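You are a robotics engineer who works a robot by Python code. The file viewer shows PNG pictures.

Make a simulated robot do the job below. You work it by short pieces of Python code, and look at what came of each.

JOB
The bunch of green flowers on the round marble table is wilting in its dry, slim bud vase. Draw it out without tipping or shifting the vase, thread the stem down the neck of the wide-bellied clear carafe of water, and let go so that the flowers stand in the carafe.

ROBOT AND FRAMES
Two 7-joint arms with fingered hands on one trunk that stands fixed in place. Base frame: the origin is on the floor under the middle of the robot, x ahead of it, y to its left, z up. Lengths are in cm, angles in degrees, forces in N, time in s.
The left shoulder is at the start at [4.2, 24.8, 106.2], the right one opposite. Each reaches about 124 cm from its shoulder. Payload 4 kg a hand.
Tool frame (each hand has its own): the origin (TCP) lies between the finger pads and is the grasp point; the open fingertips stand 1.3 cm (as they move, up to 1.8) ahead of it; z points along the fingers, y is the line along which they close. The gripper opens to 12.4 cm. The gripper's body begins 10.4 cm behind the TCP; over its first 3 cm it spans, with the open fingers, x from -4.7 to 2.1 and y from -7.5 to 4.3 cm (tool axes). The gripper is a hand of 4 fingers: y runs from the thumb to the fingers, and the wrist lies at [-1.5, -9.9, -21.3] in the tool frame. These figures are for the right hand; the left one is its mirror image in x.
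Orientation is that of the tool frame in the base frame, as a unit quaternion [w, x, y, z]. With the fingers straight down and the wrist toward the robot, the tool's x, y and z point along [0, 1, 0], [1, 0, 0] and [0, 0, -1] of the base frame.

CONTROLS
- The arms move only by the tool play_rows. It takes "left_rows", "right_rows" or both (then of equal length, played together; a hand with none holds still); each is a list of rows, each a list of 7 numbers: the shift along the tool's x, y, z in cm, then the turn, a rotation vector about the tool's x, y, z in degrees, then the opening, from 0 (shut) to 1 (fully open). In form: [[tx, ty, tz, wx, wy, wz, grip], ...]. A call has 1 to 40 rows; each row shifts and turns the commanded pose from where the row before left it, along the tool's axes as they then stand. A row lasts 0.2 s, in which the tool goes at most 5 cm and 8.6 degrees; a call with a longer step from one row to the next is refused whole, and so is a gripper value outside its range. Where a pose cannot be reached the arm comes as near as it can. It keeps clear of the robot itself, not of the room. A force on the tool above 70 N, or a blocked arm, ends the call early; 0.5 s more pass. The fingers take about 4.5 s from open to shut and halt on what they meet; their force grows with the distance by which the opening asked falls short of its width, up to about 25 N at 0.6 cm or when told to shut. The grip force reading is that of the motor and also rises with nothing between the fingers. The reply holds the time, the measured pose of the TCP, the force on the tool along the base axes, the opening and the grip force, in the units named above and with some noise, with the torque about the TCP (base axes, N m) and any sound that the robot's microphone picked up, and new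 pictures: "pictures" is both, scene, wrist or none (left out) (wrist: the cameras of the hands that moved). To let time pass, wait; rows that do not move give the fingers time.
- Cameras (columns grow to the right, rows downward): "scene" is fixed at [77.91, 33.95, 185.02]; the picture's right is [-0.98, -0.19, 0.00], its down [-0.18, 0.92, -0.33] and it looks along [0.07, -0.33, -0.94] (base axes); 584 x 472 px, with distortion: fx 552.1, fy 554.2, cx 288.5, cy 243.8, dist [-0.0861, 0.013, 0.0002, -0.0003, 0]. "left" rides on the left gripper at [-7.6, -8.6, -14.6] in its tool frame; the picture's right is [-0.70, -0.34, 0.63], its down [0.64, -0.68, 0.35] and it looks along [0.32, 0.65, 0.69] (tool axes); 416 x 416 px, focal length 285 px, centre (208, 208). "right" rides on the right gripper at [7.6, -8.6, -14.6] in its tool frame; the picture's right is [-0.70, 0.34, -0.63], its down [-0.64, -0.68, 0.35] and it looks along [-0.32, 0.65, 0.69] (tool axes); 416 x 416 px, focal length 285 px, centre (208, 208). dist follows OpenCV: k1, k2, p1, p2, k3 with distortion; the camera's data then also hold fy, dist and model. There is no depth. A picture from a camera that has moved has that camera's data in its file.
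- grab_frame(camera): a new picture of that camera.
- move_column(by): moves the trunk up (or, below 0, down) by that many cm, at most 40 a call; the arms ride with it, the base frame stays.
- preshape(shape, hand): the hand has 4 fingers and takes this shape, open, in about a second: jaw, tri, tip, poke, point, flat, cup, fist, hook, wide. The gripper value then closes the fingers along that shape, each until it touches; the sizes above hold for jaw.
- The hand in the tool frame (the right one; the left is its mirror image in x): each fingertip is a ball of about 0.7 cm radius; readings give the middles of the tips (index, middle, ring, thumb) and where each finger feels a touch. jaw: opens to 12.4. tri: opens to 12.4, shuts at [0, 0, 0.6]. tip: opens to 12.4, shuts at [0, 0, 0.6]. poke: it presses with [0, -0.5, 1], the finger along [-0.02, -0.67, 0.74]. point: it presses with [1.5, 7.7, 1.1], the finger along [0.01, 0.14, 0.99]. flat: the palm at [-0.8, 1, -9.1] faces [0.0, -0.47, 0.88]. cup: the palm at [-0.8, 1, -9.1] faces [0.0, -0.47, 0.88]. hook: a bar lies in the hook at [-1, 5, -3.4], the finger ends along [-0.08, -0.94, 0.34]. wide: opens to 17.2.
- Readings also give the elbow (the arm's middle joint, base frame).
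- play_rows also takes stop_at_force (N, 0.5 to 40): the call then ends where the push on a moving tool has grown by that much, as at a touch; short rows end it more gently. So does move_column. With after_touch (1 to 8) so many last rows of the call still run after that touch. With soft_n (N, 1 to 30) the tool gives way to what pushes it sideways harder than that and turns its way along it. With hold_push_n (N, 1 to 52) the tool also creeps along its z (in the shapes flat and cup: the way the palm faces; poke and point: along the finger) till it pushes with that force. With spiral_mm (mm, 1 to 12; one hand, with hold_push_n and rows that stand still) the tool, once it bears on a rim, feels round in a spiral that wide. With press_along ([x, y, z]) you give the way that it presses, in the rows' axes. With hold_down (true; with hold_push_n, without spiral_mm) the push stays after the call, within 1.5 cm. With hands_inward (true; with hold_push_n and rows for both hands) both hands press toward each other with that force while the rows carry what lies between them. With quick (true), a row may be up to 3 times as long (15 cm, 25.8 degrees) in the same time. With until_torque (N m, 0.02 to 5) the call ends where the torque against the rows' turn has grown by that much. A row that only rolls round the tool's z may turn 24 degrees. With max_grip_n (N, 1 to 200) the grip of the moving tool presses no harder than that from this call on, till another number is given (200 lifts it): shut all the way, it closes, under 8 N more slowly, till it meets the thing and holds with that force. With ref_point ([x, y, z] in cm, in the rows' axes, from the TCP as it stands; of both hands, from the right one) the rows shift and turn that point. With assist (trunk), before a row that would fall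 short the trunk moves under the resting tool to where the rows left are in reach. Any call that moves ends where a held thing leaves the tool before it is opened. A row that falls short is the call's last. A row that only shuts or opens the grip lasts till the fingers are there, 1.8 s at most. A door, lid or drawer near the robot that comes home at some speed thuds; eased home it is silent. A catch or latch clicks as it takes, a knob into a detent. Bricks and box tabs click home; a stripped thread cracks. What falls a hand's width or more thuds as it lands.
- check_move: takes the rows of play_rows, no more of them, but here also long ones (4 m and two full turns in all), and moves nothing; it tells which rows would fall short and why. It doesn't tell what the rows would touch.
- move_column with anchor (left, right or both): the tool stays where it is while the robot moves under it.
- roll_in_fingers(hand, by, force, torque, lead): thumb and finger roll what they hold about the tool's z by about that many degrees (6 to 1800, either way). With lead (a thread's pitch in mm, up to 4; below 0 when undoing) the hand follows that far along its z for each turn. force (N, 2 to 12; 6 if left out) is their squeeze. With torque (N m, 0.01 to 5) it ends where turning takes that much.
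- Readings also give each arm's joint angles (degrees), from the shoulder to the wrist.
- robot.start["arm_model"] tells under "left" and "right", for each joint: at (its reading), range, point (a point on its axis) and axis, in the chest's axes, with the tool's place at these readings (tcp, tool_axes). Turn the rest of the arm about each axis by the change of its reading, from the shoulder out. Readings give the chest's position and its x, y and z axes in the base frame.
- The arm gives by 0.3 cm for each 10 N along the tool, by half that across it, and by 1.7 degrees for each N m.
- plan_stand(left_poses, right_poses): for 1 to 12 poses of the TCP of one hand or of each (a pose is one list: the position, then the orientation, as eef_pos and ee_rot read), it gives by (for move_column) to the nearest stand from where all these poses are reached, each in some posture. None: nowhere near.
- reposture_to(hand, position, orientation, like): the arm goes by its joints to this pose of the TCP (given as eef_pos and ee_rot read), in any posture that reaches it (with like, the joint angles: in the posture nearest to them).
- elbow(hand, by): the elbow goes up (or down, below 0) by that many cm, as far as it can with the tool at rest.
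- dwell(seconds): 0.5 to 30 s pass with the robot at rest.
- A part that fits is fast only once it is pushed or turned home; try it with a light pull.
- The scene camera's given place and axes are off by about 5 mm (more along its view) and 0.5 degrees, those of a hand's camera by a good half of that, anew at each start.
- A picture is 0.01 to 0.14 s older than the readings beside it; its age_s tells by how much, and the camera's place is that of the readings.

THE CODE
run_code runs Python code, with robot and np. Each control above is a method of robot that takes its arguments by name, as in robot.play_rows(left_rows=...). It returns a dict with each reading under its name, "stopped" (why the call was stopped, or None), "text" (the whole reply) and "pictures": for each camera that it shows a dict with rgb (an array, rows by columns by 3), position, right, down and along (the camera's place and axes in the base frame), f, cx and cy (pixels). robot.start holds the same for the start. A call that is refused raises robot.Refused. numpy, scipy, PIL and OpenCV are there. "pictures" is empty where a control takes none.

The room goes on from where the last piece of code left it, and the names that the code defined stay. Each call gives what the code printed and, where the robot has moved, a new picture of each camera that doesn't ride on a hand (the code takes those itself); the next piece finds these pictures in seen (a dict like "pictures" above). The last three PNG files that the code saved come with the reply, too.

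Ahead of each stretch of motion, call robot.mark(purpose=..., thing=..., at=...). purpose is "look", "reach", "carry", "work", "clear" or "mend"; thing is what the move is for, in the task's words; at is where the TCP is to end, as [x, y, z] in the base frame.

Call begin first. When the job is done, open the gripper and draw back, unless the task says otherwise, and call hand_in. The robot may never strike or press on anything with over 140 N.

Request:
begin()

```text
The code runs in /workdir/runs/start0.
clock: 0.0
left_eef_pos: [54.21, 45.52, 112.14]
left_ee_rot: [0.0, 0.707, 0.707, -0.001]
left_force: [1.9, -0.9, 0.3]
left_moment: [-0.05, 0.01, -0.01]
left_grip_width: 12.37
left_grip_force: 0.0
left_shape: jaw
left_fingertips: [[-0.76, 6.91, 0.51], [0.96, 6.89, 0.45], [2.65, 6.93, -0.01], [-0.01, -6.96, 0.11]]
left_joint angles: [68.1, 67.8, -12.9, 124.5, 78.3, -110.1, 39.2]
left_elbow: [23.42, 72.71, 98.58]
right_eef_pos: [79.55, -19.05, 113.13]
right_ee_rot: [0.001, 0.707, 0.707, -0.001]
right_force: [0.6, -0.1, 0.5]
right_moment: [-0.05, -0.02, -0.01]
right_grip_width: 12.37
right_grip_force: 0.0
right_shape: jaw
right_fingertips: [[0.79, 6.92, 0.49], [-0.94, 6.87, 0.54], [-2.59, 7.03, -0.01], [-0.01, -6.88, 0.05]]
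right_joint angles: [101.0, 38.9, -59.5, 98.2, -115.7, 99.7, -130.1]
right_elbow: [46.37, -54.98, 109.88]
trunk travel left (down, up): [-22.5, 25.2]
chest position: [0.67, 0.09, 106.61]
chest axes: [[0.9875, -0.0003, -0.1576], [0.0, 1.0, -0.0016], [0.1576, 0.0016, 0.9875]]
at 0 s; pictures: scene
```

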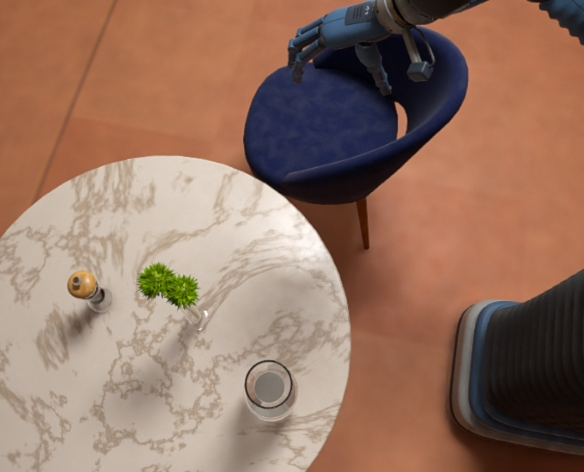

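```python
from PIL import Image
import cv2, json
print(robot.start.keys())
print(robot.start['arm_model'])
def show(p,name,scale=2,crop=None):
    im=Image.fromarray(np.asarray(p['rgb']).astype(np.uint8))
    if crop: im=im.crop(crop)
    im=im.resize((int(im.width*scale),int(im.height*scale)),Image.LANCZOS)
    im.save(name)
P0={}
for c in ['scene','left','right']:
    r=robot.grab_frame(camera=c)
    p=r['pictures'][c]; P0[c]=p
    print(c,{k:v for k,v in p.items() if k!='rgb'})
show(P0['scene'],'s.png',4,(40,230,340,460))
show(P0['left'],'l.png',2)
show(P0['right'],'r.png',2)
```

```text
dict_keys(['stopped', 'text', 'clock', 'left_eef_pos', 'left_ee_rot', 'left_force', 'left_moment', 'left_grip_width', 'left_grip_force', 'left_shape', 'left_fingertips', 'left_joint angles', 'left_elbow', 'right_eef_pos', 'right_ee_rot', 'right_force', 'right_moment', 'right_grip_width', 'right_grip_force', 'right_shape', 'right_fingertips', 'right_joint angles', 'right_elbow', 'trunk travel left (down, up)', 'chest position', 'chest axes', 'pictures', 'arm_model'])
{'left': {'at': [68.06, 67.76, -12.86, 124.52, 78.33, -110.1, 39.21], 'range': [[-66.0, 170.0], [-23.0, 147.0], [-147.0, 147.0], [2.0, 144.0], [-164.0, 164.0], [-115.0, 115.0], [-172.0, 172.0]], 'point': [[3.44, 16.1, 0.16], [3.43, 24.63, 0.18], [8.92, 39.08, -1.98], [23.73, 72.47, -3.97], [29.85, 65.94, 9.04], [38.17, 46.52, 33.92], [42.14, 46.53, 30.11]], 'axis': [[0.0003, -1.0, -0.0016], [0.3689, -0.0014, 0.9295], [-0.3516, -0.9259, 0.1382], [0.7567, -0.368, -0.5404], [-0.2549, 0.5951, -0.7622], [-0.4365, -0.7742, -0.4584], [-0.7227, -0.0019, 0.6912]], 'slides': [False, False, False, False, False, False, False], 'tcp': [51.38, 45.06, 14.47], 'tool_axes': [[-0.0006, 1.0, 0.002], [0.9869, 0.0003, 0.1612], [0.1612, 0.0021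, -0.9869]]}, 'right': {'at': [101.03, 38.87, -59.52, 98.22, -115.66, 99.68, -130.14], 'range': [[-66.0, 170.0], [-23.0, 147.0], [-147.0, 147.0], [2.0, 144.0], [-164.0, 164.0], [-115.0, 115.0], [-172.0, 172.0]], 'point': [[3.44, -16.45, 0.11], [3.45, -24.98, 0.1], [15.36, -34.77, 2.47], [44.73, -55.17, 10.2], [52.58, -45.52, 19.93], [62.93, -20.95, 38.75], [66.91, -20.94, 34.95]], 'axis': [[0.0003, -1.0, -0.0016], [0.1963, 0.0016, -0.9805], [0.7636, -0.6277, 0.1518], [-0.4812, -0.3963, 0.7819], [0.317, 0.7529, 0.5767], [-0.5283, 0.6452, -0.5519], [0.7232, 0.0013, -0.6907]], 'slides': [False, False, False, False, False, False, False], 'tcp': [76.16, -19.42, 19.32], 'tool_axes': [[-0.0004, 1.0, 0.0015], [0.9868, 0.0001, 0.1619], [0.1619, 0.0015, -0.9868]]}}
scene {'position': array([ 77.91,  33.95, 185.02]), 'right': array([-0.9809, -0.1946,  0.    ]), 'down': array([-0.1834,  0.9243, -0.3346]), 'along': array([ 0.0651, -0.3282, -0.9424]), 'f': 552.1, 'cx': 288.5, 'cy': 243.8, 'fy': 554.2, 'dist': array([-0.0861,  0.013 ,  0.0002, -0.0003,  0.    ]), 'model': 'radial', 'age_s': 0.074}
left {'position': array([ 45.65,  38.06, 126.88]), 'right': array([-0.3371, -0.6977, -0.6322]), 'down': array([-0.6828,  0.6434, -0.3461]), 'along': array([ 0.6483,  0.315 , -0.6933]), 'f': 284.9, 'cx': 208.0, 'cy': 208.0, 'age_s': 0.091}
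right {'position': array([ 70.9 , -11.44, 127.67]), 'right': array([ 0.3387, -0.6943,  0.635 ]), 'down': array([-0.6815, -0.6463, -0.3432]), 'along': array([ 0.6487, -0.3166, -0.6921]), 'f': 284.9, 'cx': 208.0, 'cy': 208.0, 'age_s': 0.101}
at 0 s; pictures: s.png, l.png, r.png
```

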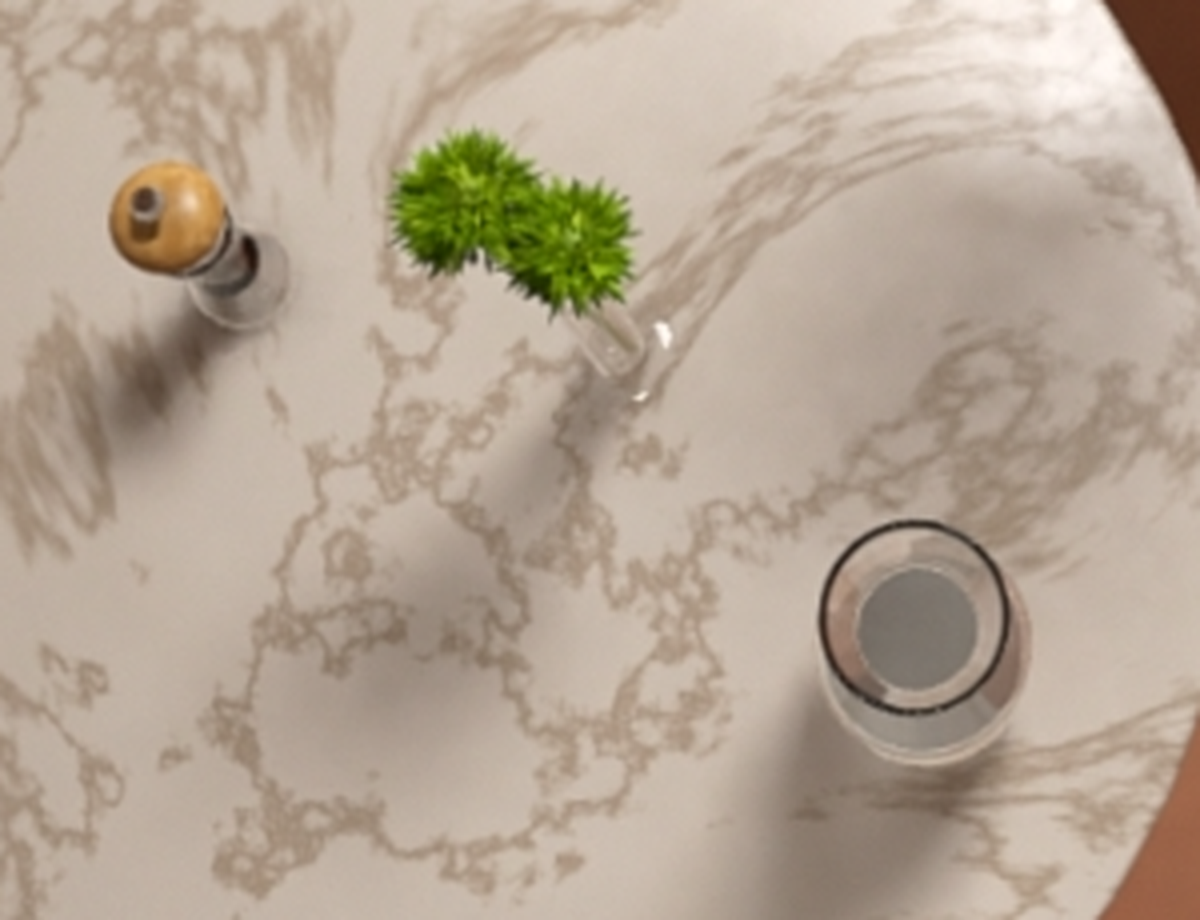

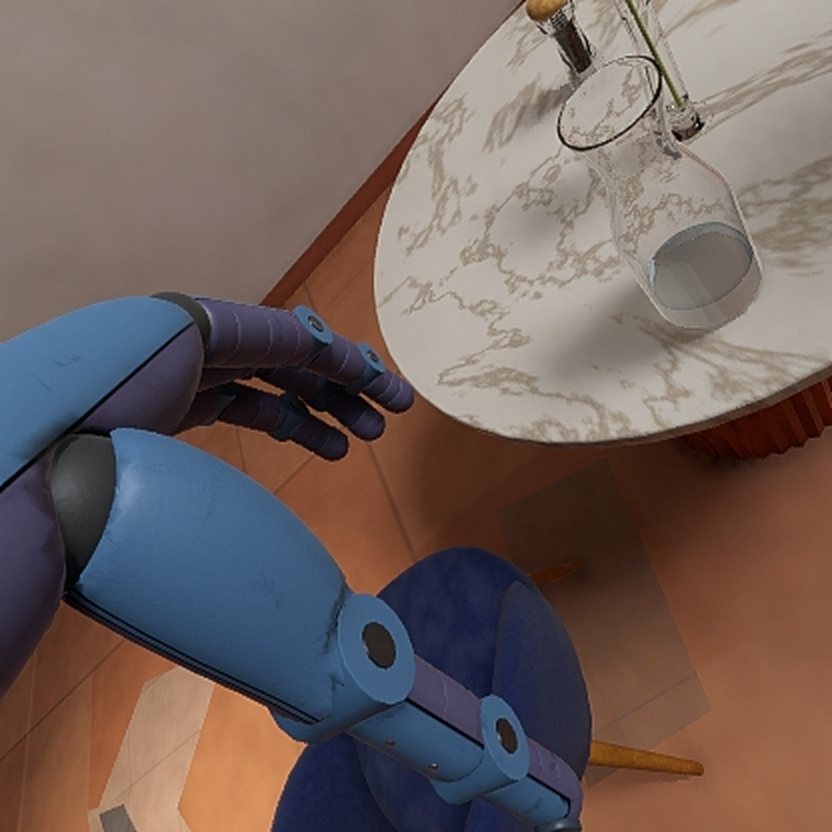

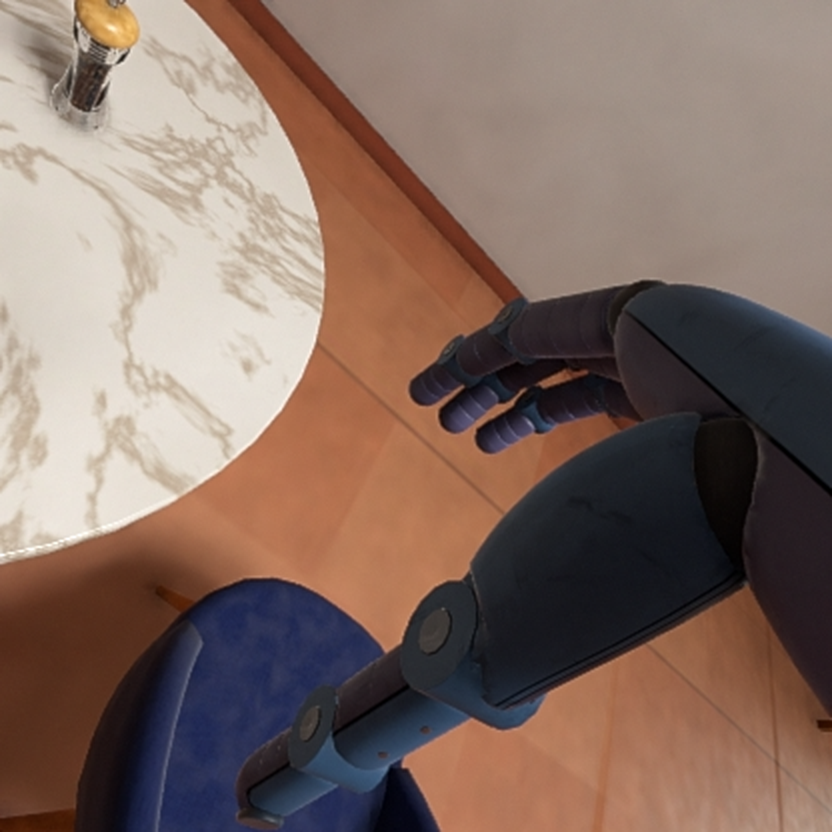

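```python
from scipy.spatial.transform import Rotation as Rot
from scipy.optimize import least_squares
def K(p): return np.array([[p['f'],0,p['cx']],[0,p.get('fy',p['f']),p['cy']],[0,0,1.]])
def Rc(p): return np.array([p['right'],p['down'],p['along']]).T
def ray(p,u,v):
    d=np.array(p.get('dist',np.zeros(5)),float)
    xy=cv2.undistortPoints(np.array([[[u,v]]],float),K(p),d)[0,0]
    r=Rc(p)@np.array([xy[0],xy[1],1]); return np.array(p['position'],float), r/np.linalg.norm(r)
def proj(p,X):
    X=np.atleast_2d(np.array(X,float)); Y=(X-p['position'])@Rc(p)
    d=np.array(p.get('dist',np.zeros(5)),float)
    return cv2.projectPoints(Y,np.zeros(3),np.zeros(3),K(p),d)[0][:,0]
def atz(p,u,v,z):
    o,r=ray(p,u,v); return o+r*(z-o[2])/r[2]
def tri(obs):
    A=np.zeros((3,3));b=np.zeros(3);rs=[]
    for p,u,v in obs:
        o,r=ray(p,u,v);M=np.eye(3)-np.outer(r,r);A+=M;b+=M@o;rs.append((o,M))
    X=np.linalg.solve(A,b); return X,[round(float(np.linalg.norm(M@(X-o))),2) for o,M in rs]
np.set_printoptions(precision=2,suppress=True)
show(P0['left'],'l.png',6,(250,0,400,175))
show(P0['scene'],'s.png',9,(125,250,235,345))
show(P0['right'],'r.png',6,(0,0,120,100))
```

```text
at 0 s; pictures: l.png, s.png, r.png
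```

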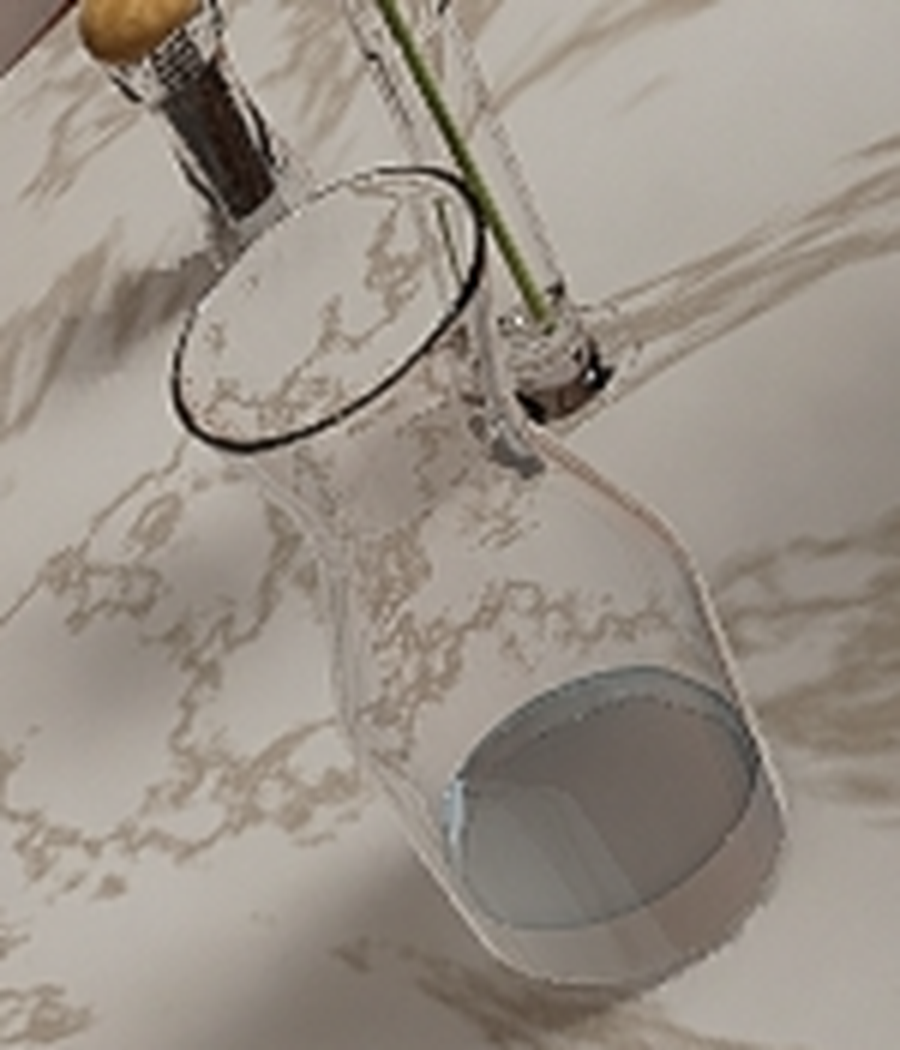

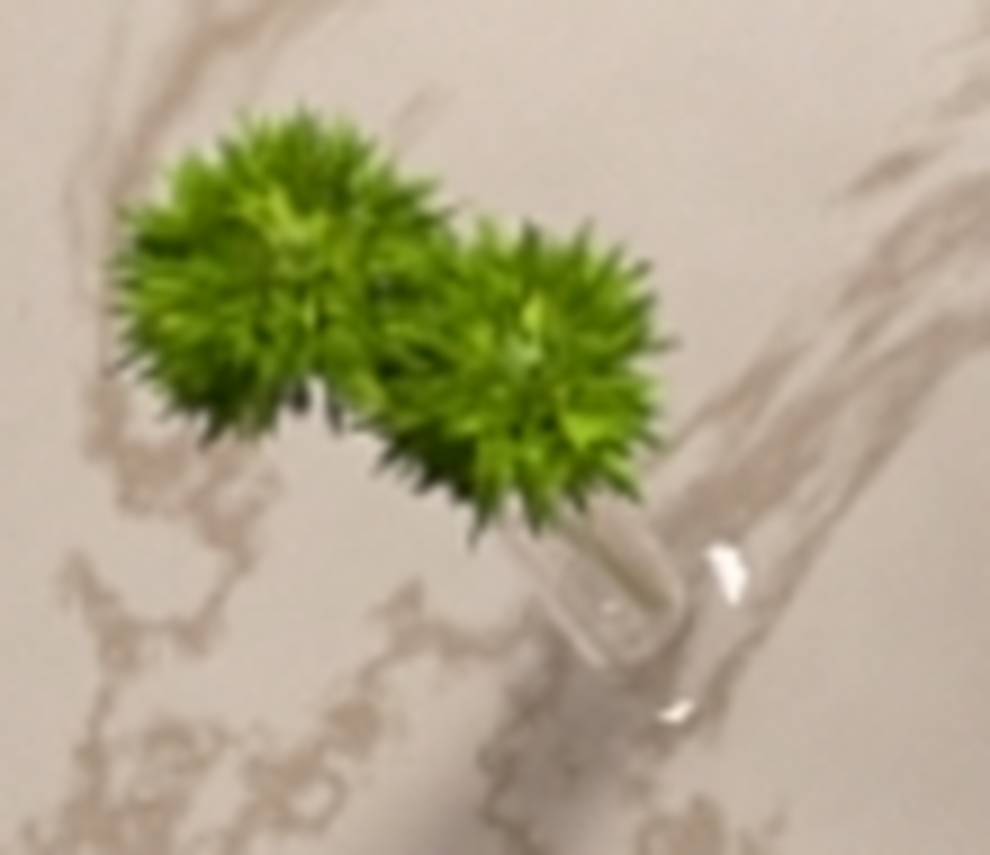

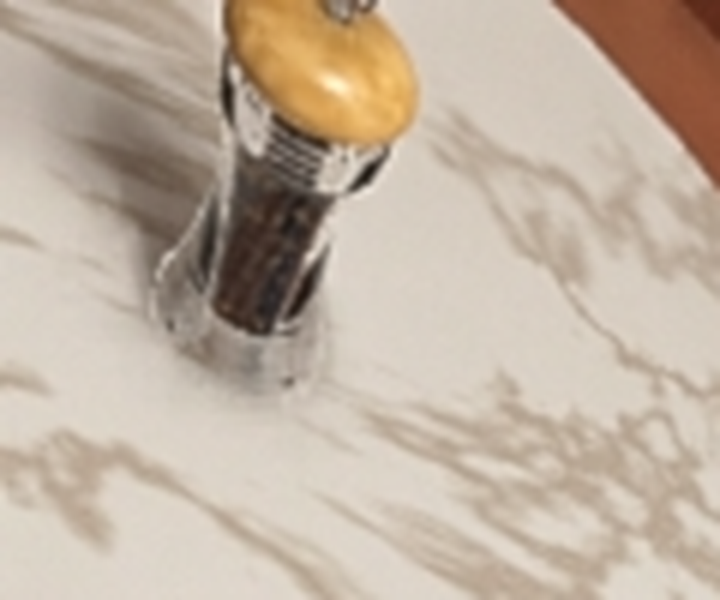

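```python
S,L,Rr=P0['scene'],P0['left'],P0['right']
def cz(u,v,s,ox,oy): return (u/s+ox-0.5, v/s+oy-0.5)
rimL=[cz(u,v,6,250,0) for u,v in [(176,385),(195,430),(245,448),(330,420),(420,350),(470,280),(482,225),(450,178),(400,171),(280,218),(195,315)]]
rimS=[cz(u,v,4,40,230) for u,v in [(822,615),(915,523),(1006,615),(915,712),(850,548),(982,552),(850,685),(982,682)]]
def fitcirc(obs,x0):
    def res(x):
        out=[]
        for p,pts in obs:
            for u,v in pts:
                X=atz(p,u,v,x[2]); out.append(np.hypot(X[0]-x[0],X[1]-x[1])-x[3])
        return out
    s=least_squares(res,x0); return s.x,np.std(s.fun)
print('rim',fitcirc([(L,rimL),(S,rimS)],[80,25,95,4]))
# table height through rectified correlation
def rect(p,z,x0=60,x1=130,y0=-20,y1=50,st=0.15):
    xs=np.arange(x0,x1,st);ys=np.arange(y0,y1,st)
    X,Y=np.meshgrid(xs,ys)
    uv=proj(p,np.c_[X.ravel(),Y.ravel(),np.full(X.size,z)]).reshape(X.shape+(2,)).astype(np.float32)
    return cv2.remap(np.asarray(p['rgb']).astype(np.uint8),uv[...,0],uv[...,1],cv2.INTER_LINEAR)
for z in np.arange(70,80,0.5):
    out=[]
    for q,box in [(L,(88,110,30,45)),(Rr,(88,110,-15,0))]:
        a=cv2.cvtColor(rect(S,z,*box),cv2.COLOR_RGB2GRAY).astype(float);b=cv2.cvtColor(rect(q,z,*box),cv2.COLOR_RGB2GRAY).astype(float)
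        a-=cv2.GaussianBlur(a,(0,0),6);b-=cv2.GaussianBlur(b,(0,0),6)
        out.append(np.corrcoef(a.ravel(),b.ravel())[0,1])
    print(z,np.array(out))
print('stem foot',tri([(L,*cz(547,325,6,250,0)),(S,*cz(660,605,9,125,250))]))
print('mill top',tri([(Rr,*cz(322,65,6,0,0)),(S,*cz(168,218,4,40,230)),(L,*cz(140,10,6,250,0))]))
```

```text
rim (array([82.64, 26.87, 98.01,  3.66]), np.float64(0.17763924831850775))
70.0 [0.04 0.06]
70.5 [0.02 0.03]
71.0 [ 0.   -0.01]
71.5 [ 0.01 -0.05]
72.0 [ 0.02 -0.08]
72.5 [ 0.03 -0.09]
73.0 [ 0.01 -0.09]
73.5 [ 0.   -0.07]
74.0 [ 0.03 -0.03]
74.5 [0.06 0.  ]
75.0 [0.08 0.02]
75.5 [0.07 0.03]
76.0 [0.05 0.04]
76.5 [0.04 0.03]
77.0 [0.02 0.03]
77.5 [-0.    0.02]
78.0 [0.01 0.02]
78.5 [0.03 0.01]
79.0 [0.05 0.01]
79.5 [0.03 0.02]
stem foot (array([100.37,  14.98,  75.99]), [0.28, 0.28])
mill top (array([121.34,  15.49,  85.23]), [0.51, 0.81, 0.5])
at 0 s; pictures: none, as the robot has not moved
```

```python
ims=[rect(p,73,65,150,-25,65,0.15) for p in (S,L,Rr)]
Image.fromarray(np.hstack(ims)).save('rect.png')
```

```text
at 0 s; pictures: rect.png
```

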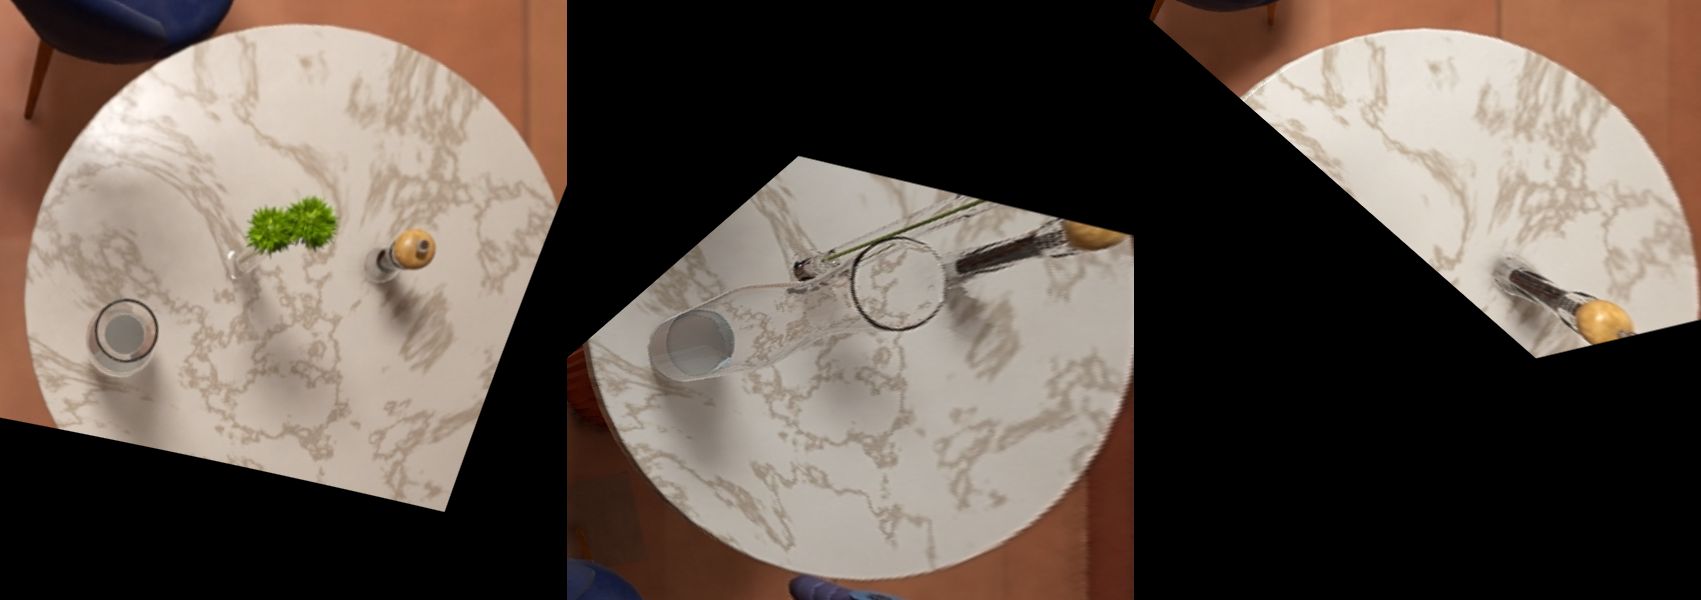

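```python
def avg(c,n=6):
    ps=[robot.grab_frame(camera=c)['pictures'][c] for i in range(n)]
    p=dict(ps[-1]);p['rgb']=np.mean([q['rgb'] for q in ps],0)
    for k in ['position','right','down','along']: p[k]=np.mean([q[k] for q in ps],0)
    return p
S=avg('scene');L=avg('left');Rr=avg('right')
def hp(im):
    a=cv2.cvtColor(im,cv2.COLOR_RGB2GRAY).astype(np.float32); return cv2.GaussianBlur(a,(0,0),1.2)-cv2.GaussianBlur(a,(0,0),8)
def matches(p,q,z=73,thr=0.75):
    st=0.15;A=rect(p,z,65,150,-25,65,st);B=rect(q,z,65,150,-25,65,st);a=hp(A);b=hp(B);out=[]
    w=22;m=16
    for i in range(w+m,a.shape[0]-w-m,20):
        for j in range(w+m,a.shape[1]-w-m,20):
            x=65+j*st;y=-25+i*st
            if np.hypot(x-110,y-20)>35: continue
            if (A[i-w-8:i+w+8,j-w-8:j+w+8].sum(2)<60).any() or (B[i-w-m:i+w+m,j-w-m:j+w+m].sum(2)<60).any(): continue
            r=cv2.matchTemplate(b[i-w-m:i+w+m,j-w-m:j+w+m],a[i-w:i+w,j-w:j+w],cv2.TM_CCOEFF_NORMED)
            k=np.unravel_index(r.argmax(),r.shape)
            if r[k]<thr or min(k)==0 or max(k)==2*m: continue
            sub=lambda l,c,h:0.5*(l-h)/(l-2*c+h)
            di=k[0]-m+sub(r[k[0]-1,k[1]],r[k],r[k[0]+1,k[1]]);dj=k[1]-m+sub(r[k[0],k[1]-1],r[k],r[k[0],k[1]+1])
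            out.append((proj(p,[x,y,z])[0],proj(q,[x+dj*st,y+di*st,z])[0],(x,y,dj*st,di*st)))
    return out
mL=matches(S,L);mR=matches(S,Rr);print(len(mL),len(mR))
def corr(p,d):
    q=dict(p);R=Rc(p);q['position']=p['position']+R@d[:3];R2=R@Rot.from_rotvec(np.radians(d[3:6])).as_matrix()
    q['right'],q['down'],q['along']=R2.T;return q
def res(x):
    s=corr(S,x[0:6]);l=corr(L,x[6:12]);r=corr(Rr,x[12:18]);z=x[18];out=[]
    for q,ms in((l,mL),(r,mR)):
        for a,b,_ in ms: out+=list((proj(q,atz(s,*a,z))[0]-b)/0.5)
    out+=list(x[:6]/[.5,.5,.8,.5,.5,.5])+list(x[6:18]/.3)
    return np.array(out)
so=least_squares(res,np.r_[np.zeros(18),73],loss='soft_l1');cal=so.x;print(cal,np.std(so.fun))
S2,L2,R2=corr(S,cal[:6]),corr(L,cal[6:12]),corr(Rr,cal[12:18])
print('rim',fitcirc([(L2,rimL),(S2,rimS)],[80,25,95,4]))
print('stem foot',tri([(L2,*cz(547,325,6,250,0)),(S2,*cz(660,605,9,125,250))]))
print('mill top',tri([(R2,*cz(322,65,6,0,0)),(S2,*cz(168,218,4,40,230)),(L2,*cz(140,10,6,250,0))]))
for z in (95,100,105,110,115):
    print(z,atz(S2,*cz(275,275,9,125,250),z),atz(S2,*cz(520,375,9,125,250),z))
for z in (88,90,92,94,96): print(z,atz(L2,*cz(385,0,6,250,0),z))
show(L,'l.png',10,(280,0,370,85))
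show(S,'s.png',9,(125,250,235,345))
```

```text
76 83
[ 0.22  0.02 -0.42 -0.22  0.26 -0.59  0.09 -0.01  0.02  0.08  0.27  0.01
  0.   -0.1   0.03 -0.01  0.04  0.09 73.49] 0.301995136734908
rim (array([81.65, 27.03, 98.63,  3.6 ]), np.float64(0.05874223168339487))
stem foot (array([99.12, 15.38, 76.95]), [0.02, 0.02])
mill top (array([120.71,  15.57,  85.41]), [0.04, 0.14, 0.17])
95 [104.3   13.92  95.  ] [99.23 14.83 95.  ]
100 [102.83  15.03 100.  ] [ 98.04  15.89 100.  ]
105 [101.35  16.15 105.  ] [ 96.85  16.96 105.  ]
110 [ 99.88  17.26 110.  ] [ 95.66  18.02 110.  ]
115 [ 98.41  18.38 115.  ] [ 94.46  19.08 115.  ]
88 [104.31  13.86  88.  ]
90 [101.29  15.11  90.  ]
92 [98.27 16.35 92.  ]
94 [95.24 17.59 94.  ]
96 [92.22 18.84 96.  ]
at 0 s; pictures: l.png, s.png
```

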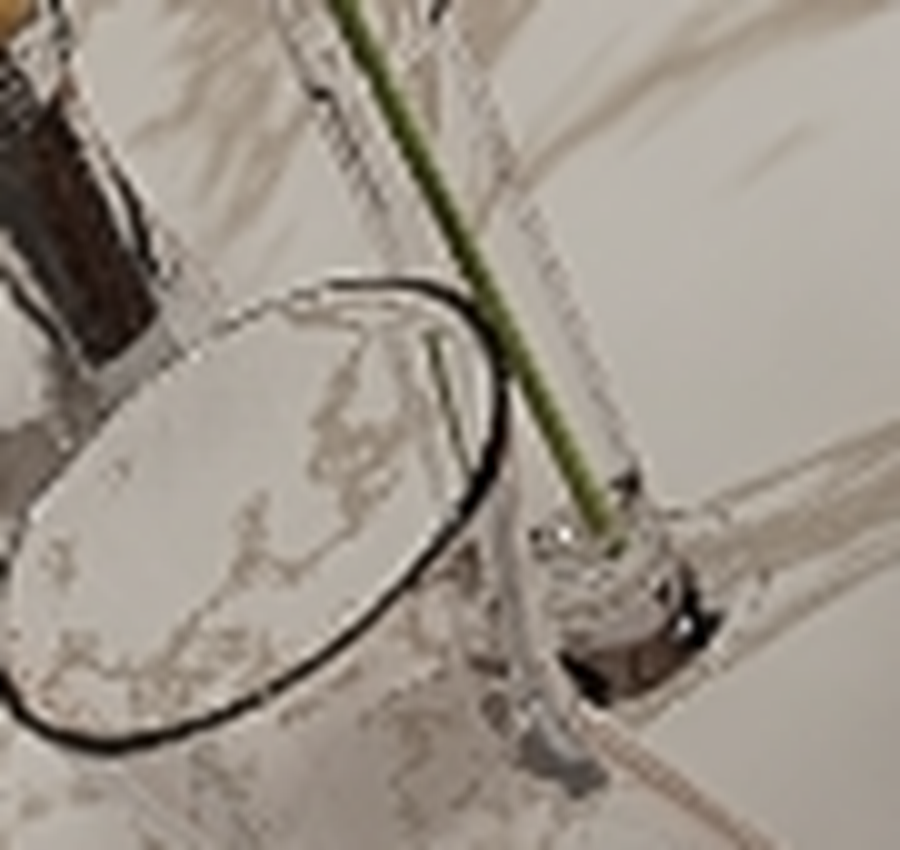

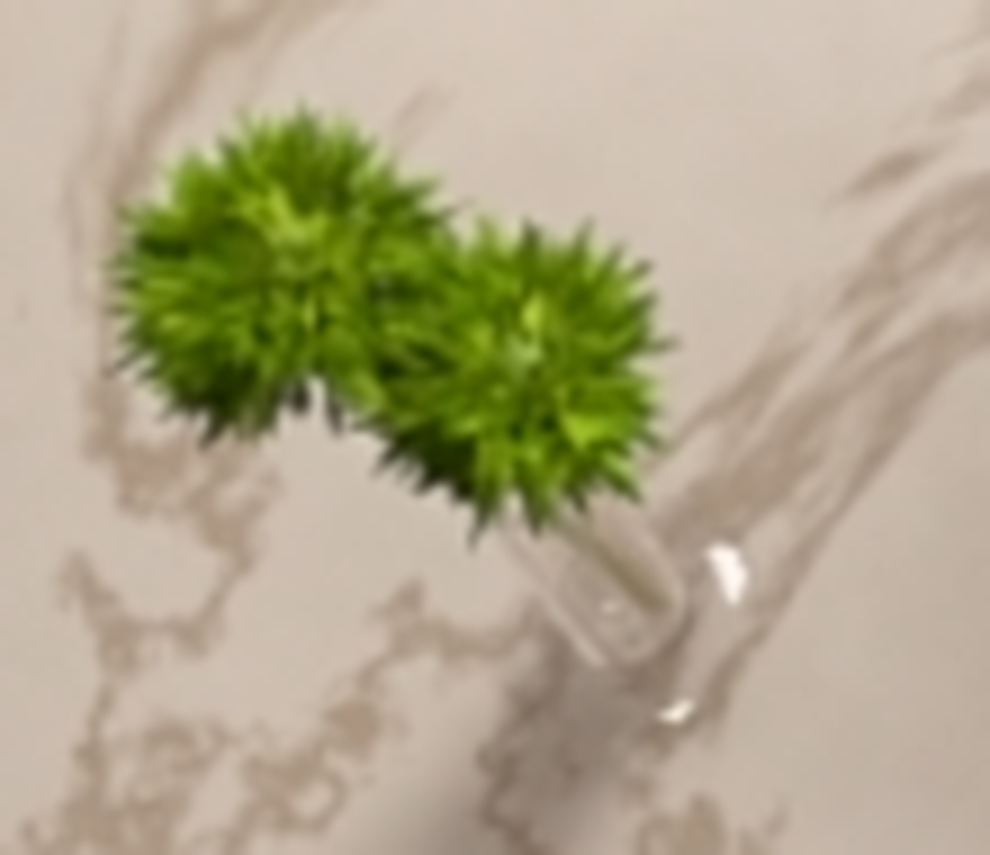

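```python
from scipy.spatial.transform import Slerp
def q2R(q): return Rot.from_quat([q[1],q[2],q[3],q[0]]).as_matrix()
def R2q(R): q=Rot.from_matrix(R).as_quat(); return [q[3],q[0],q[1],q[2]]
def side(yaw,pitch=0):
    a=np.radians(yaw);b=np.radians(pitch)
    z=np.array([np.cos(a)*np.cos(b),np.sin(a)*np.cos(b),-np.sin(b)]);y=np.array([np.sin(a),-np.cos(a),0]);return np.c_[np.cross(y,z),y,z]
def row(p0,R0,p1,R1,g):
    return [float(v) for v in np.r_[R0.T@(np.array(p1)-p0),np.degrees(Rot.from_matrix(R0.T@R1).as_rotvec()),g]]
def rows_of(p0,R0,poses):
    out=[]
    for p,R,g in poses:
        out.append(row(p0,R0,p,R,g));p0=np.array(p,float);R0=R
    return out
st=robot.start
p0=np.array(st['right_eef_pos']);R0=q2R(st['right_ee_rot'])
G=np.array([100,16,100.]);C=np.array([81.65,27.03,98.63])
for yaw in (40,55,70,85):
    R=side(yaw)
    pre=G-12*R[:,2]-4*R[:,1]
    poses=[(pre,R,.8),(G,R,.4),(G+[0,0,25],R,0),(np.r_[C[:2],125],R,0),(np.r_[C[:2],103],R,0),(np.r_[C[:2],106]-15*R[:,2],R,0.6)]
    print(yaw,robot.check_move(right_rows=rows_of(p0,R0,poses))['text'])
```

```text
40 every row is in reach
right fingertips at the last pose, as now bent (base frame): [[74.9, 12.3, 107.0], [74.9, 12.3, 105.3], [74.5, 11.9, 103.6], [65.7, 22.6, 106.2]]
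55 right hand would fall short: row 1, 2, 3, 6 (row 1: joint 5 at its end (1 is at the shoulder); short by 5.8 cm and 17.0 degrees; another posture of the arm reaches the last pose; with assist the robot looks for a place from which the rows are in reach)
right fingertips at the last pose, as now bent (base frame): [[78.9, 11.1, 107.0], [78.9, 11.1, 105.3], [78.7, 10.6, 103.6], [67.3, 18.7, 106.2]]
70 right hand would fall short: row 5, 6 (row 5: joint 5 at its end (1 is at the shoulder); short by 19.4 cm and 0.0 degrees; another posture of the arm reaches the last pose; with assist the robot looks for a place from which the rows are in reach)
right fingertips at the last pose, as now bent (base frame): [[83.1, 11.0, 107.0], [83.1, 11.0, 105.3], [83.0, 10.5, 103.6], [70.0, 15.3, 106.2]]
85 every row is in reach
right fingertips at the last pose, as now bent (base frame): [[87.1, 11.9, 107.0], [87.1, 11.9, 105.3], [87.2, 11.4, 103.6], [73.4, 12.7, 106.2]]
at 0 s; pictures: scene
```

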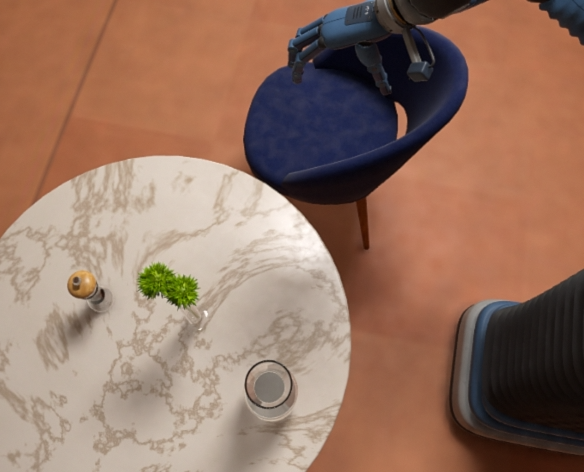

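```python
AM=robot.start['arm_model']
chp=np.array(st['chest position']);chR=np.array(st['chest axes']).T
def fk(q,h='right',chp=chp,chR=chR):
    m=AM[h];R=np.eye(3);t=np.zeros(3);pts=[]
    for i in range(7):
        a=np.array(m['axis'][i]);a/=np.linalg.norm(a);p=np.array(m['point'][i])
        pts.append(chp+chR@(R@p+t))
        Ri=Rot.from_rotvec(a*np.radians(q[i]-m['at'][i])).as_matrix()
        t=t+R@(p-Ri@p);R=R@Ri
    return chp+chR@(R@np.array(m['tcp'])+t), chR@R@np.array(m['tool_axes']).T, np.array(pts)
q0=np.array(st['right_joint angles']);print(fk(q0))
def ikstep(q,p,R,h='right'):
    q=q.copy()
    for it in range(6):
        P,Rq,_=fk(q,h);e=np.r_[p-P,30*Rot.from_matrix(R@Rq.T).as_rotvec()]
        if np.linalg.norm(e)<0.02:break
        J=np.zeros((6,7))
        for i in range(7):
            d=q.copy();d[i]+=0.05;P2,R2_,_=fk(d,h);J[:,i]=np.r_[P2-P,30*Rot.from_matrix(R2_@Rq.T).as_rotvec()]/0.05
        q+=J.T@np.linalg.solve(J@J.T+1e-4*np.eye(6),e)
    return q
def simpath(q,p0,R0,poses,h='right',n=12):
    for p,R,g in poses:
        sl=Slerp([0,1],Rot.from_matrix([R0,R]))
        for s in np.linspace(0,1,n+1)[1:]: q=ikstep(q,p0+(p-p0)*s,sl(s).as_matrix(),h)
        pts=fk(q,h)[2];print('  ',np.round(q),'elbow',np.round(pts[3]),'wrist',np.round(pts[5]));p0,R0=p,R
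    return q
for yaw in (30,40,70,85,100):
    R=side(yaw);print(yaw)
    pre=G-12*R[:,2]-4*R[:,1]
    poses=[(pre,R,.8),(G,R,.4),(G+[0,0,25],R,0),(np.r_[C[:2],125],R,0),(np.r_[C[:2],103],R,0),(np.r_[C[:2],106]-15*R[:,2],R,0.6)]
    simpath(q0,p0,R0,poses)
```

```text
(array([ 78.95, -19.38, 113.7 ]), array([[ 0.,  1.,  0.],
       [ 1., -0.,  0.],
       [ 0.,  0., -1.]]), array([[  4.08, -16.36, 106.2 ],
       [  4.09, -24.89, 106.2 ],
       [ 16.22, -34.69, 106.68],
       [ 46.43, -55.1 , 109.7 ],
       [ 55.73, -45.45, 118.06],
       [ 68.94, -20.87, 134.97],
       [ 72.28, -20.87, 130.59]]))
30
   [  66.    9.  -60.   99. -207.   82.  -25.] elbow [ 49. -30.  80.] wrist [64. 11. 99.]
   [  72.    3.  -59.   78. -206.   69.  -21.] elbow [ 52. -25.  85.] wrist [77. 14. 99.]
   [  88.   -0.  -52.   75. -193.   74.  -34.] elbow [ 56. -22.  99.] wrist [ 77.  14. 124.]
   [  86.   -8.  -56.   91. -199.   95.  -35.] elbow [ 54. -15.  97.] wrist [ 58.  25. 124.]
   [  72.   -2.  -67.   94. -208.   92.  -23.] elbow [ 51. -19.  84.] wrist [ 58.  25. 102.]
   [  70.    4.  -67.  116. -209.  106.  -31.] elbow [ 50. -25.  82.] wrist [ 45.  17. 104.]
40
   [  62.   12.  -53.  102. -202.   68.  -32.] elbow [ 46. -33.  77.] wrist [66.  5. 99.]
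   [  68.    5.  -53.   80. -203.   57.  -28.] elbow [ 50. -26.  82.] wrist [77. 10. 99.]
   [  85.    1.  -47.   77. -188.   65.  -41.] elbow [ 55. -23.  96.] wrist [ 77.  10. 124.]
   [  83.   -6.  -52.   94. -194.   86.  -39.] elbow [ 54. -17.  94.] wrist [ 59.  21. 124.]
   [  68.   -0.  -62.   97. -206.   80.  -28.] elbow [ 50. -22.  81.] wrist [ 59.  21. 102.]
   [  64.    8.  -61.  120. -204.   92.  -35.] elbow [ 48. -29.  78.] wrist [ 47.  11. 104.]
70
   [  57.   17.  -37.   95. -155.   34.  -72.] elbow [ 44. -38.  75.] wrist [ 76. -11.  99.]
   [  65.    6.  -40.   76. -158.   28.  -74.] elbow [ 49. -28.  79.] wrist [83. -1. 99.]
   [  83.    4.  -38.   73. -149.   42.  -74.] elbow [ 55. -27.  95.] wrist [ 83.  -1. 124.]
   [  76.   -2.  -40.   96. -168.   60.  -60.] elbow [ 53. -21.  89.] wrist [ 65.  10. 124.]
   [  58.    2.  -45.   99. -180.   47.  -57.] elbow [ 45. -24.  74.] wrist [ 65.  10. 102.]
   [  56.   16.  -41.  115. -169.   53.  -58.] elbow [ 43. -37.  74.] wrist [ 60.  -4. 105.]
85
   [  63.   19.  -38.   83. -109.   29. -112.] elbow [ 46. -40.  79.] wrist [ 83. -16.  99.]
   [  69.    8.  -41.   68. -110.   25. -115.] elbow [ 50. -30.  83.] wrist [88. -4. 99.]
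   [  86.    5.  -38.   65. -116.   37. -102.] elbow [ 55. -28.  97.] wrist [ 88.  -4. 124.]
   [  78.    2.  -40.   92. -145.   49.  -72.] elbow [ 54. -24.  90.] wrist [ 70.   7. 124.]
   [  61.    5.  -45.   95. -153.   36.  -75.] elbow [ 47. -27.  76.] wrist [ 70.   7. 102.]
   [  61.   20.  -41.  105. -140.   37.  -76.] elbow [ 45. -41.  78.] wrist [ 69.  -8. 105.]
100
   [  67.   12.  -30.   64.  -80.   46. -147.] elbow [ 49. -34.  82.] wrist [ 92. -19.  99.]
   [  71.    3.  -33.   55.  -83.   41. -149.] elbow [ 52. -25.  85.] wrist [94. -7. 99.]
   [  89.    3.  -35.   51.  -86.   45. -132.] elbow [ 56. -25. 101.] wrist [ 94.  -7. 124.]
   [  83.    7.  -46.   84. -114.   38.  -91.] elbow [ 55. -28.  95.] wrist [ 76.   4. 124.]
   [  68.   10.  -51.   87. -114.   27. -100.] elbow [ 50. -31.  82.] wrist [ 76.   4. 102.]
   [  69.   22.  -47.   91.  -95.   30. -113.] elbow [ 48. -42.  84.] wrist [ 78. -10. 105.]
at 0 s; pictures: none, as the robot has not moved
```

```python
cmd={'p':p0.copy(),'R':R0.copy(),'g':1.0}
def ease(n):
    v=np.minimum(1,np.minimum(np.arange(1,n+1),np.arange(n,0,-1))/2.5); return np.cumsum(v)/v.sum()
def line(pa,Ra,ga,pb,Rb,gb,step=3.,astep=7.):
    d=np.linalg.norm(pb-pa);a=np.degrees(Rot.from_matrix(Ra.T@Rb).magnitude());n=1
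    while np.diff(np.r_[0,ease(n)]).max()*max(d/step,a/astep)>1:n+=1
    sl=Slerp([0,1],Rot.from_matrix([Ra,Rb]))
    return [(pa+(pb-pa)*s,sl(min(s,1)).as_matrix(),float(np.clip(ga+(gb-ga)*s,0,1))) for s in ease(n)]
def play(poses,**kw):
    global last
    r=robot.play_rows(right_rows=rows_of(cmd['p'],cmd['R'],poses),**kw);last=r
    if r['stopped']: cmd.update(p=np.array(r['right_eef_pos']),R=q2R(r['right_ee_rot']),g=poses[-1][2])
    else: cmd.update(p=np.array(poses[-1][0]),R=poses[-1][1],g=poses[-1][2])
    print('\n'.join(l for l in r['text'].split('\n') if not l.startswith('left')))
    print('cmd',cmd['p'],'rot err',np.degrees(Rot.from_matrix(cmd['R'].T@q2R(r['right_ee_rot'])).as_rotvec()))
    return r
R=side(85);G=np.array([100.5,15.7,101.])
pre=G-15*R[:,2]-4*R[:,1]
sl=Slerp([0,1],Rot.from_matrix([R0,R]))
mid=p0+(pre-p0)*0.65;Rm=sl(0.65).as_matrix()
ps=line(p0,R0,1,mid,Rm,1)
print(robot.check_move(right_rows=rows_of(p0,R0,ps+line(mid,Rm,1,pre,R,1)))['text'])
robot.mark(purpose='reach',thing='the stem of the green flowers',at=G.tolist())
r=play(ps)
H1=corr(avg('right',4),cal[12:18]);show(H1,'r.png',2)
```

```text
every row is in reach
right fingertips at the last pose, as now bent (base frame): [[102.0, 0.9, 102.0], [102.0, 0.9, 100.3], [102.1, 0.4, 98.6], [88.2, 1.7, 101.2]]
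clock: 3.1
right_eef_pos: [89.65, -5.87, 105.48]
right_ee_rot: [-0.331, 0.632, 0.603, 0.357]
right_force: [-1.0, -0.6, 0.3]
right_moment: [0.0, 0.03, -0.02]
right_grip_width: 12.37
right_grip_force: 0.1
right_shape: jaw
right_fingertips: [[0.79, 6.92, 0.49], [-0.94, 6.87, 0.54], [-2.59, 7.03, -0.01], [-0.01, -6.88, 0.05]]
right_joint angles: [75.9, 33.5, -43.6, 92.6, -110.9, 56.2, -110.9]
right_elbow: [46.39, -51.36, 91.38]
right joints allow a turn about the tool's z of: [360.0, -40.0]
trunk travel left (down, up): [-22.5, 25.2]
chest position: [0.69, 0.11, 106.61]
chest axes: [[0.9875, -0.0002, -0.1577], [0.0, 1.0, -0.0018], [0.1577, 0.0017, 0.9875]]
cmd [ 89.73  -5.95 105.25] rot err [ 0.34 -0.18  0.08]
at 3 s; pictures: scene, r.png
```

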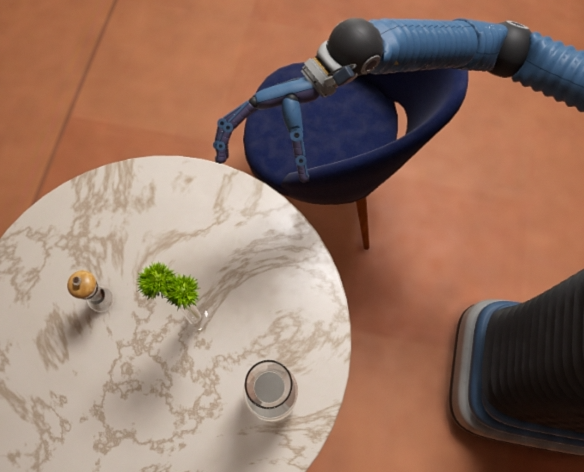

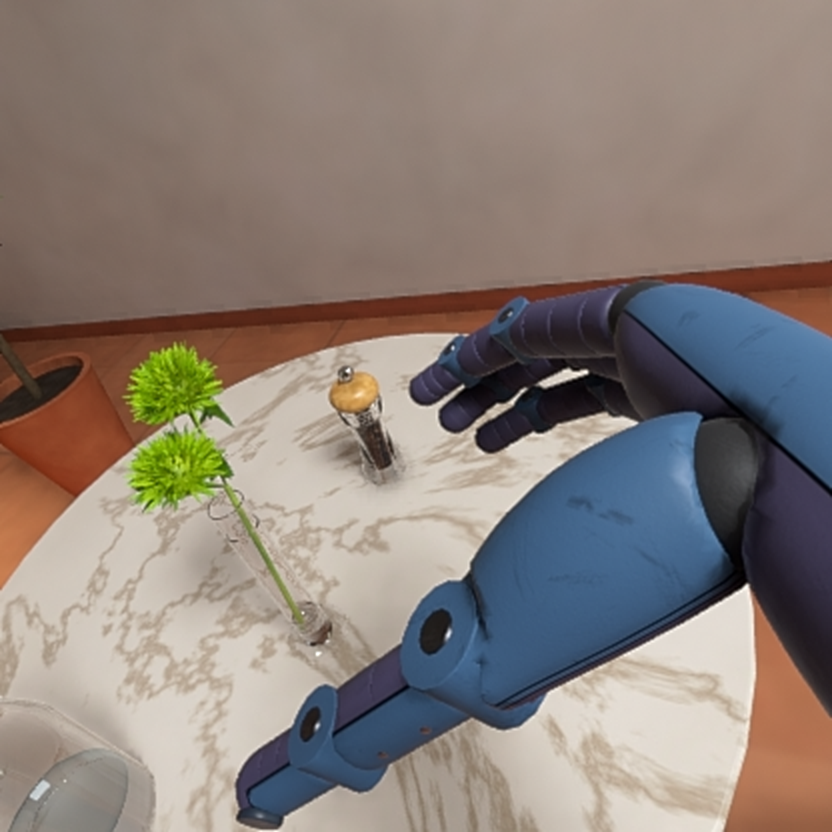

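```python
show(H1,'r.png',6,(50,160,190,340))
show(H1,'r2.png',12,(70,190,150,280))
print('head hi',tri([(H1,*cz(173,385,2,0,0)),(S2,*cz(275,275,9,125,250))]))
print('head lo',tri([(H1,*cz(174,468,2,0,0)),(S2,*cz(520,375,9,125,250))]))
print('foot',tri([(H1,*cz(301,622,2,0,0)),(L2,*cz(547,325,6,250,0)),(S2,*cz(660,605,9,125,250))]))
print('mill',tri([(H1,*cz(354,391,2,0,0)),(S2,*cz(168,218,4,40,230)),(L2,*cz(140,10,6,250,0))]))
```

```text
head hi (array([102.43,  15.37, 101.94]), [0.19, 0.19])
head lo (array([98.77, 15.34, 97.87]), [0.23, 0.23])
foot (array([99.37, 15.32, 76.87]), [0.34, 0.13, 0.23])
mill (array([120.83,  15.56,  85.63]), [0.44, 0.27, 0.28])
at 3 s; pictures: r.png, r2.png
```

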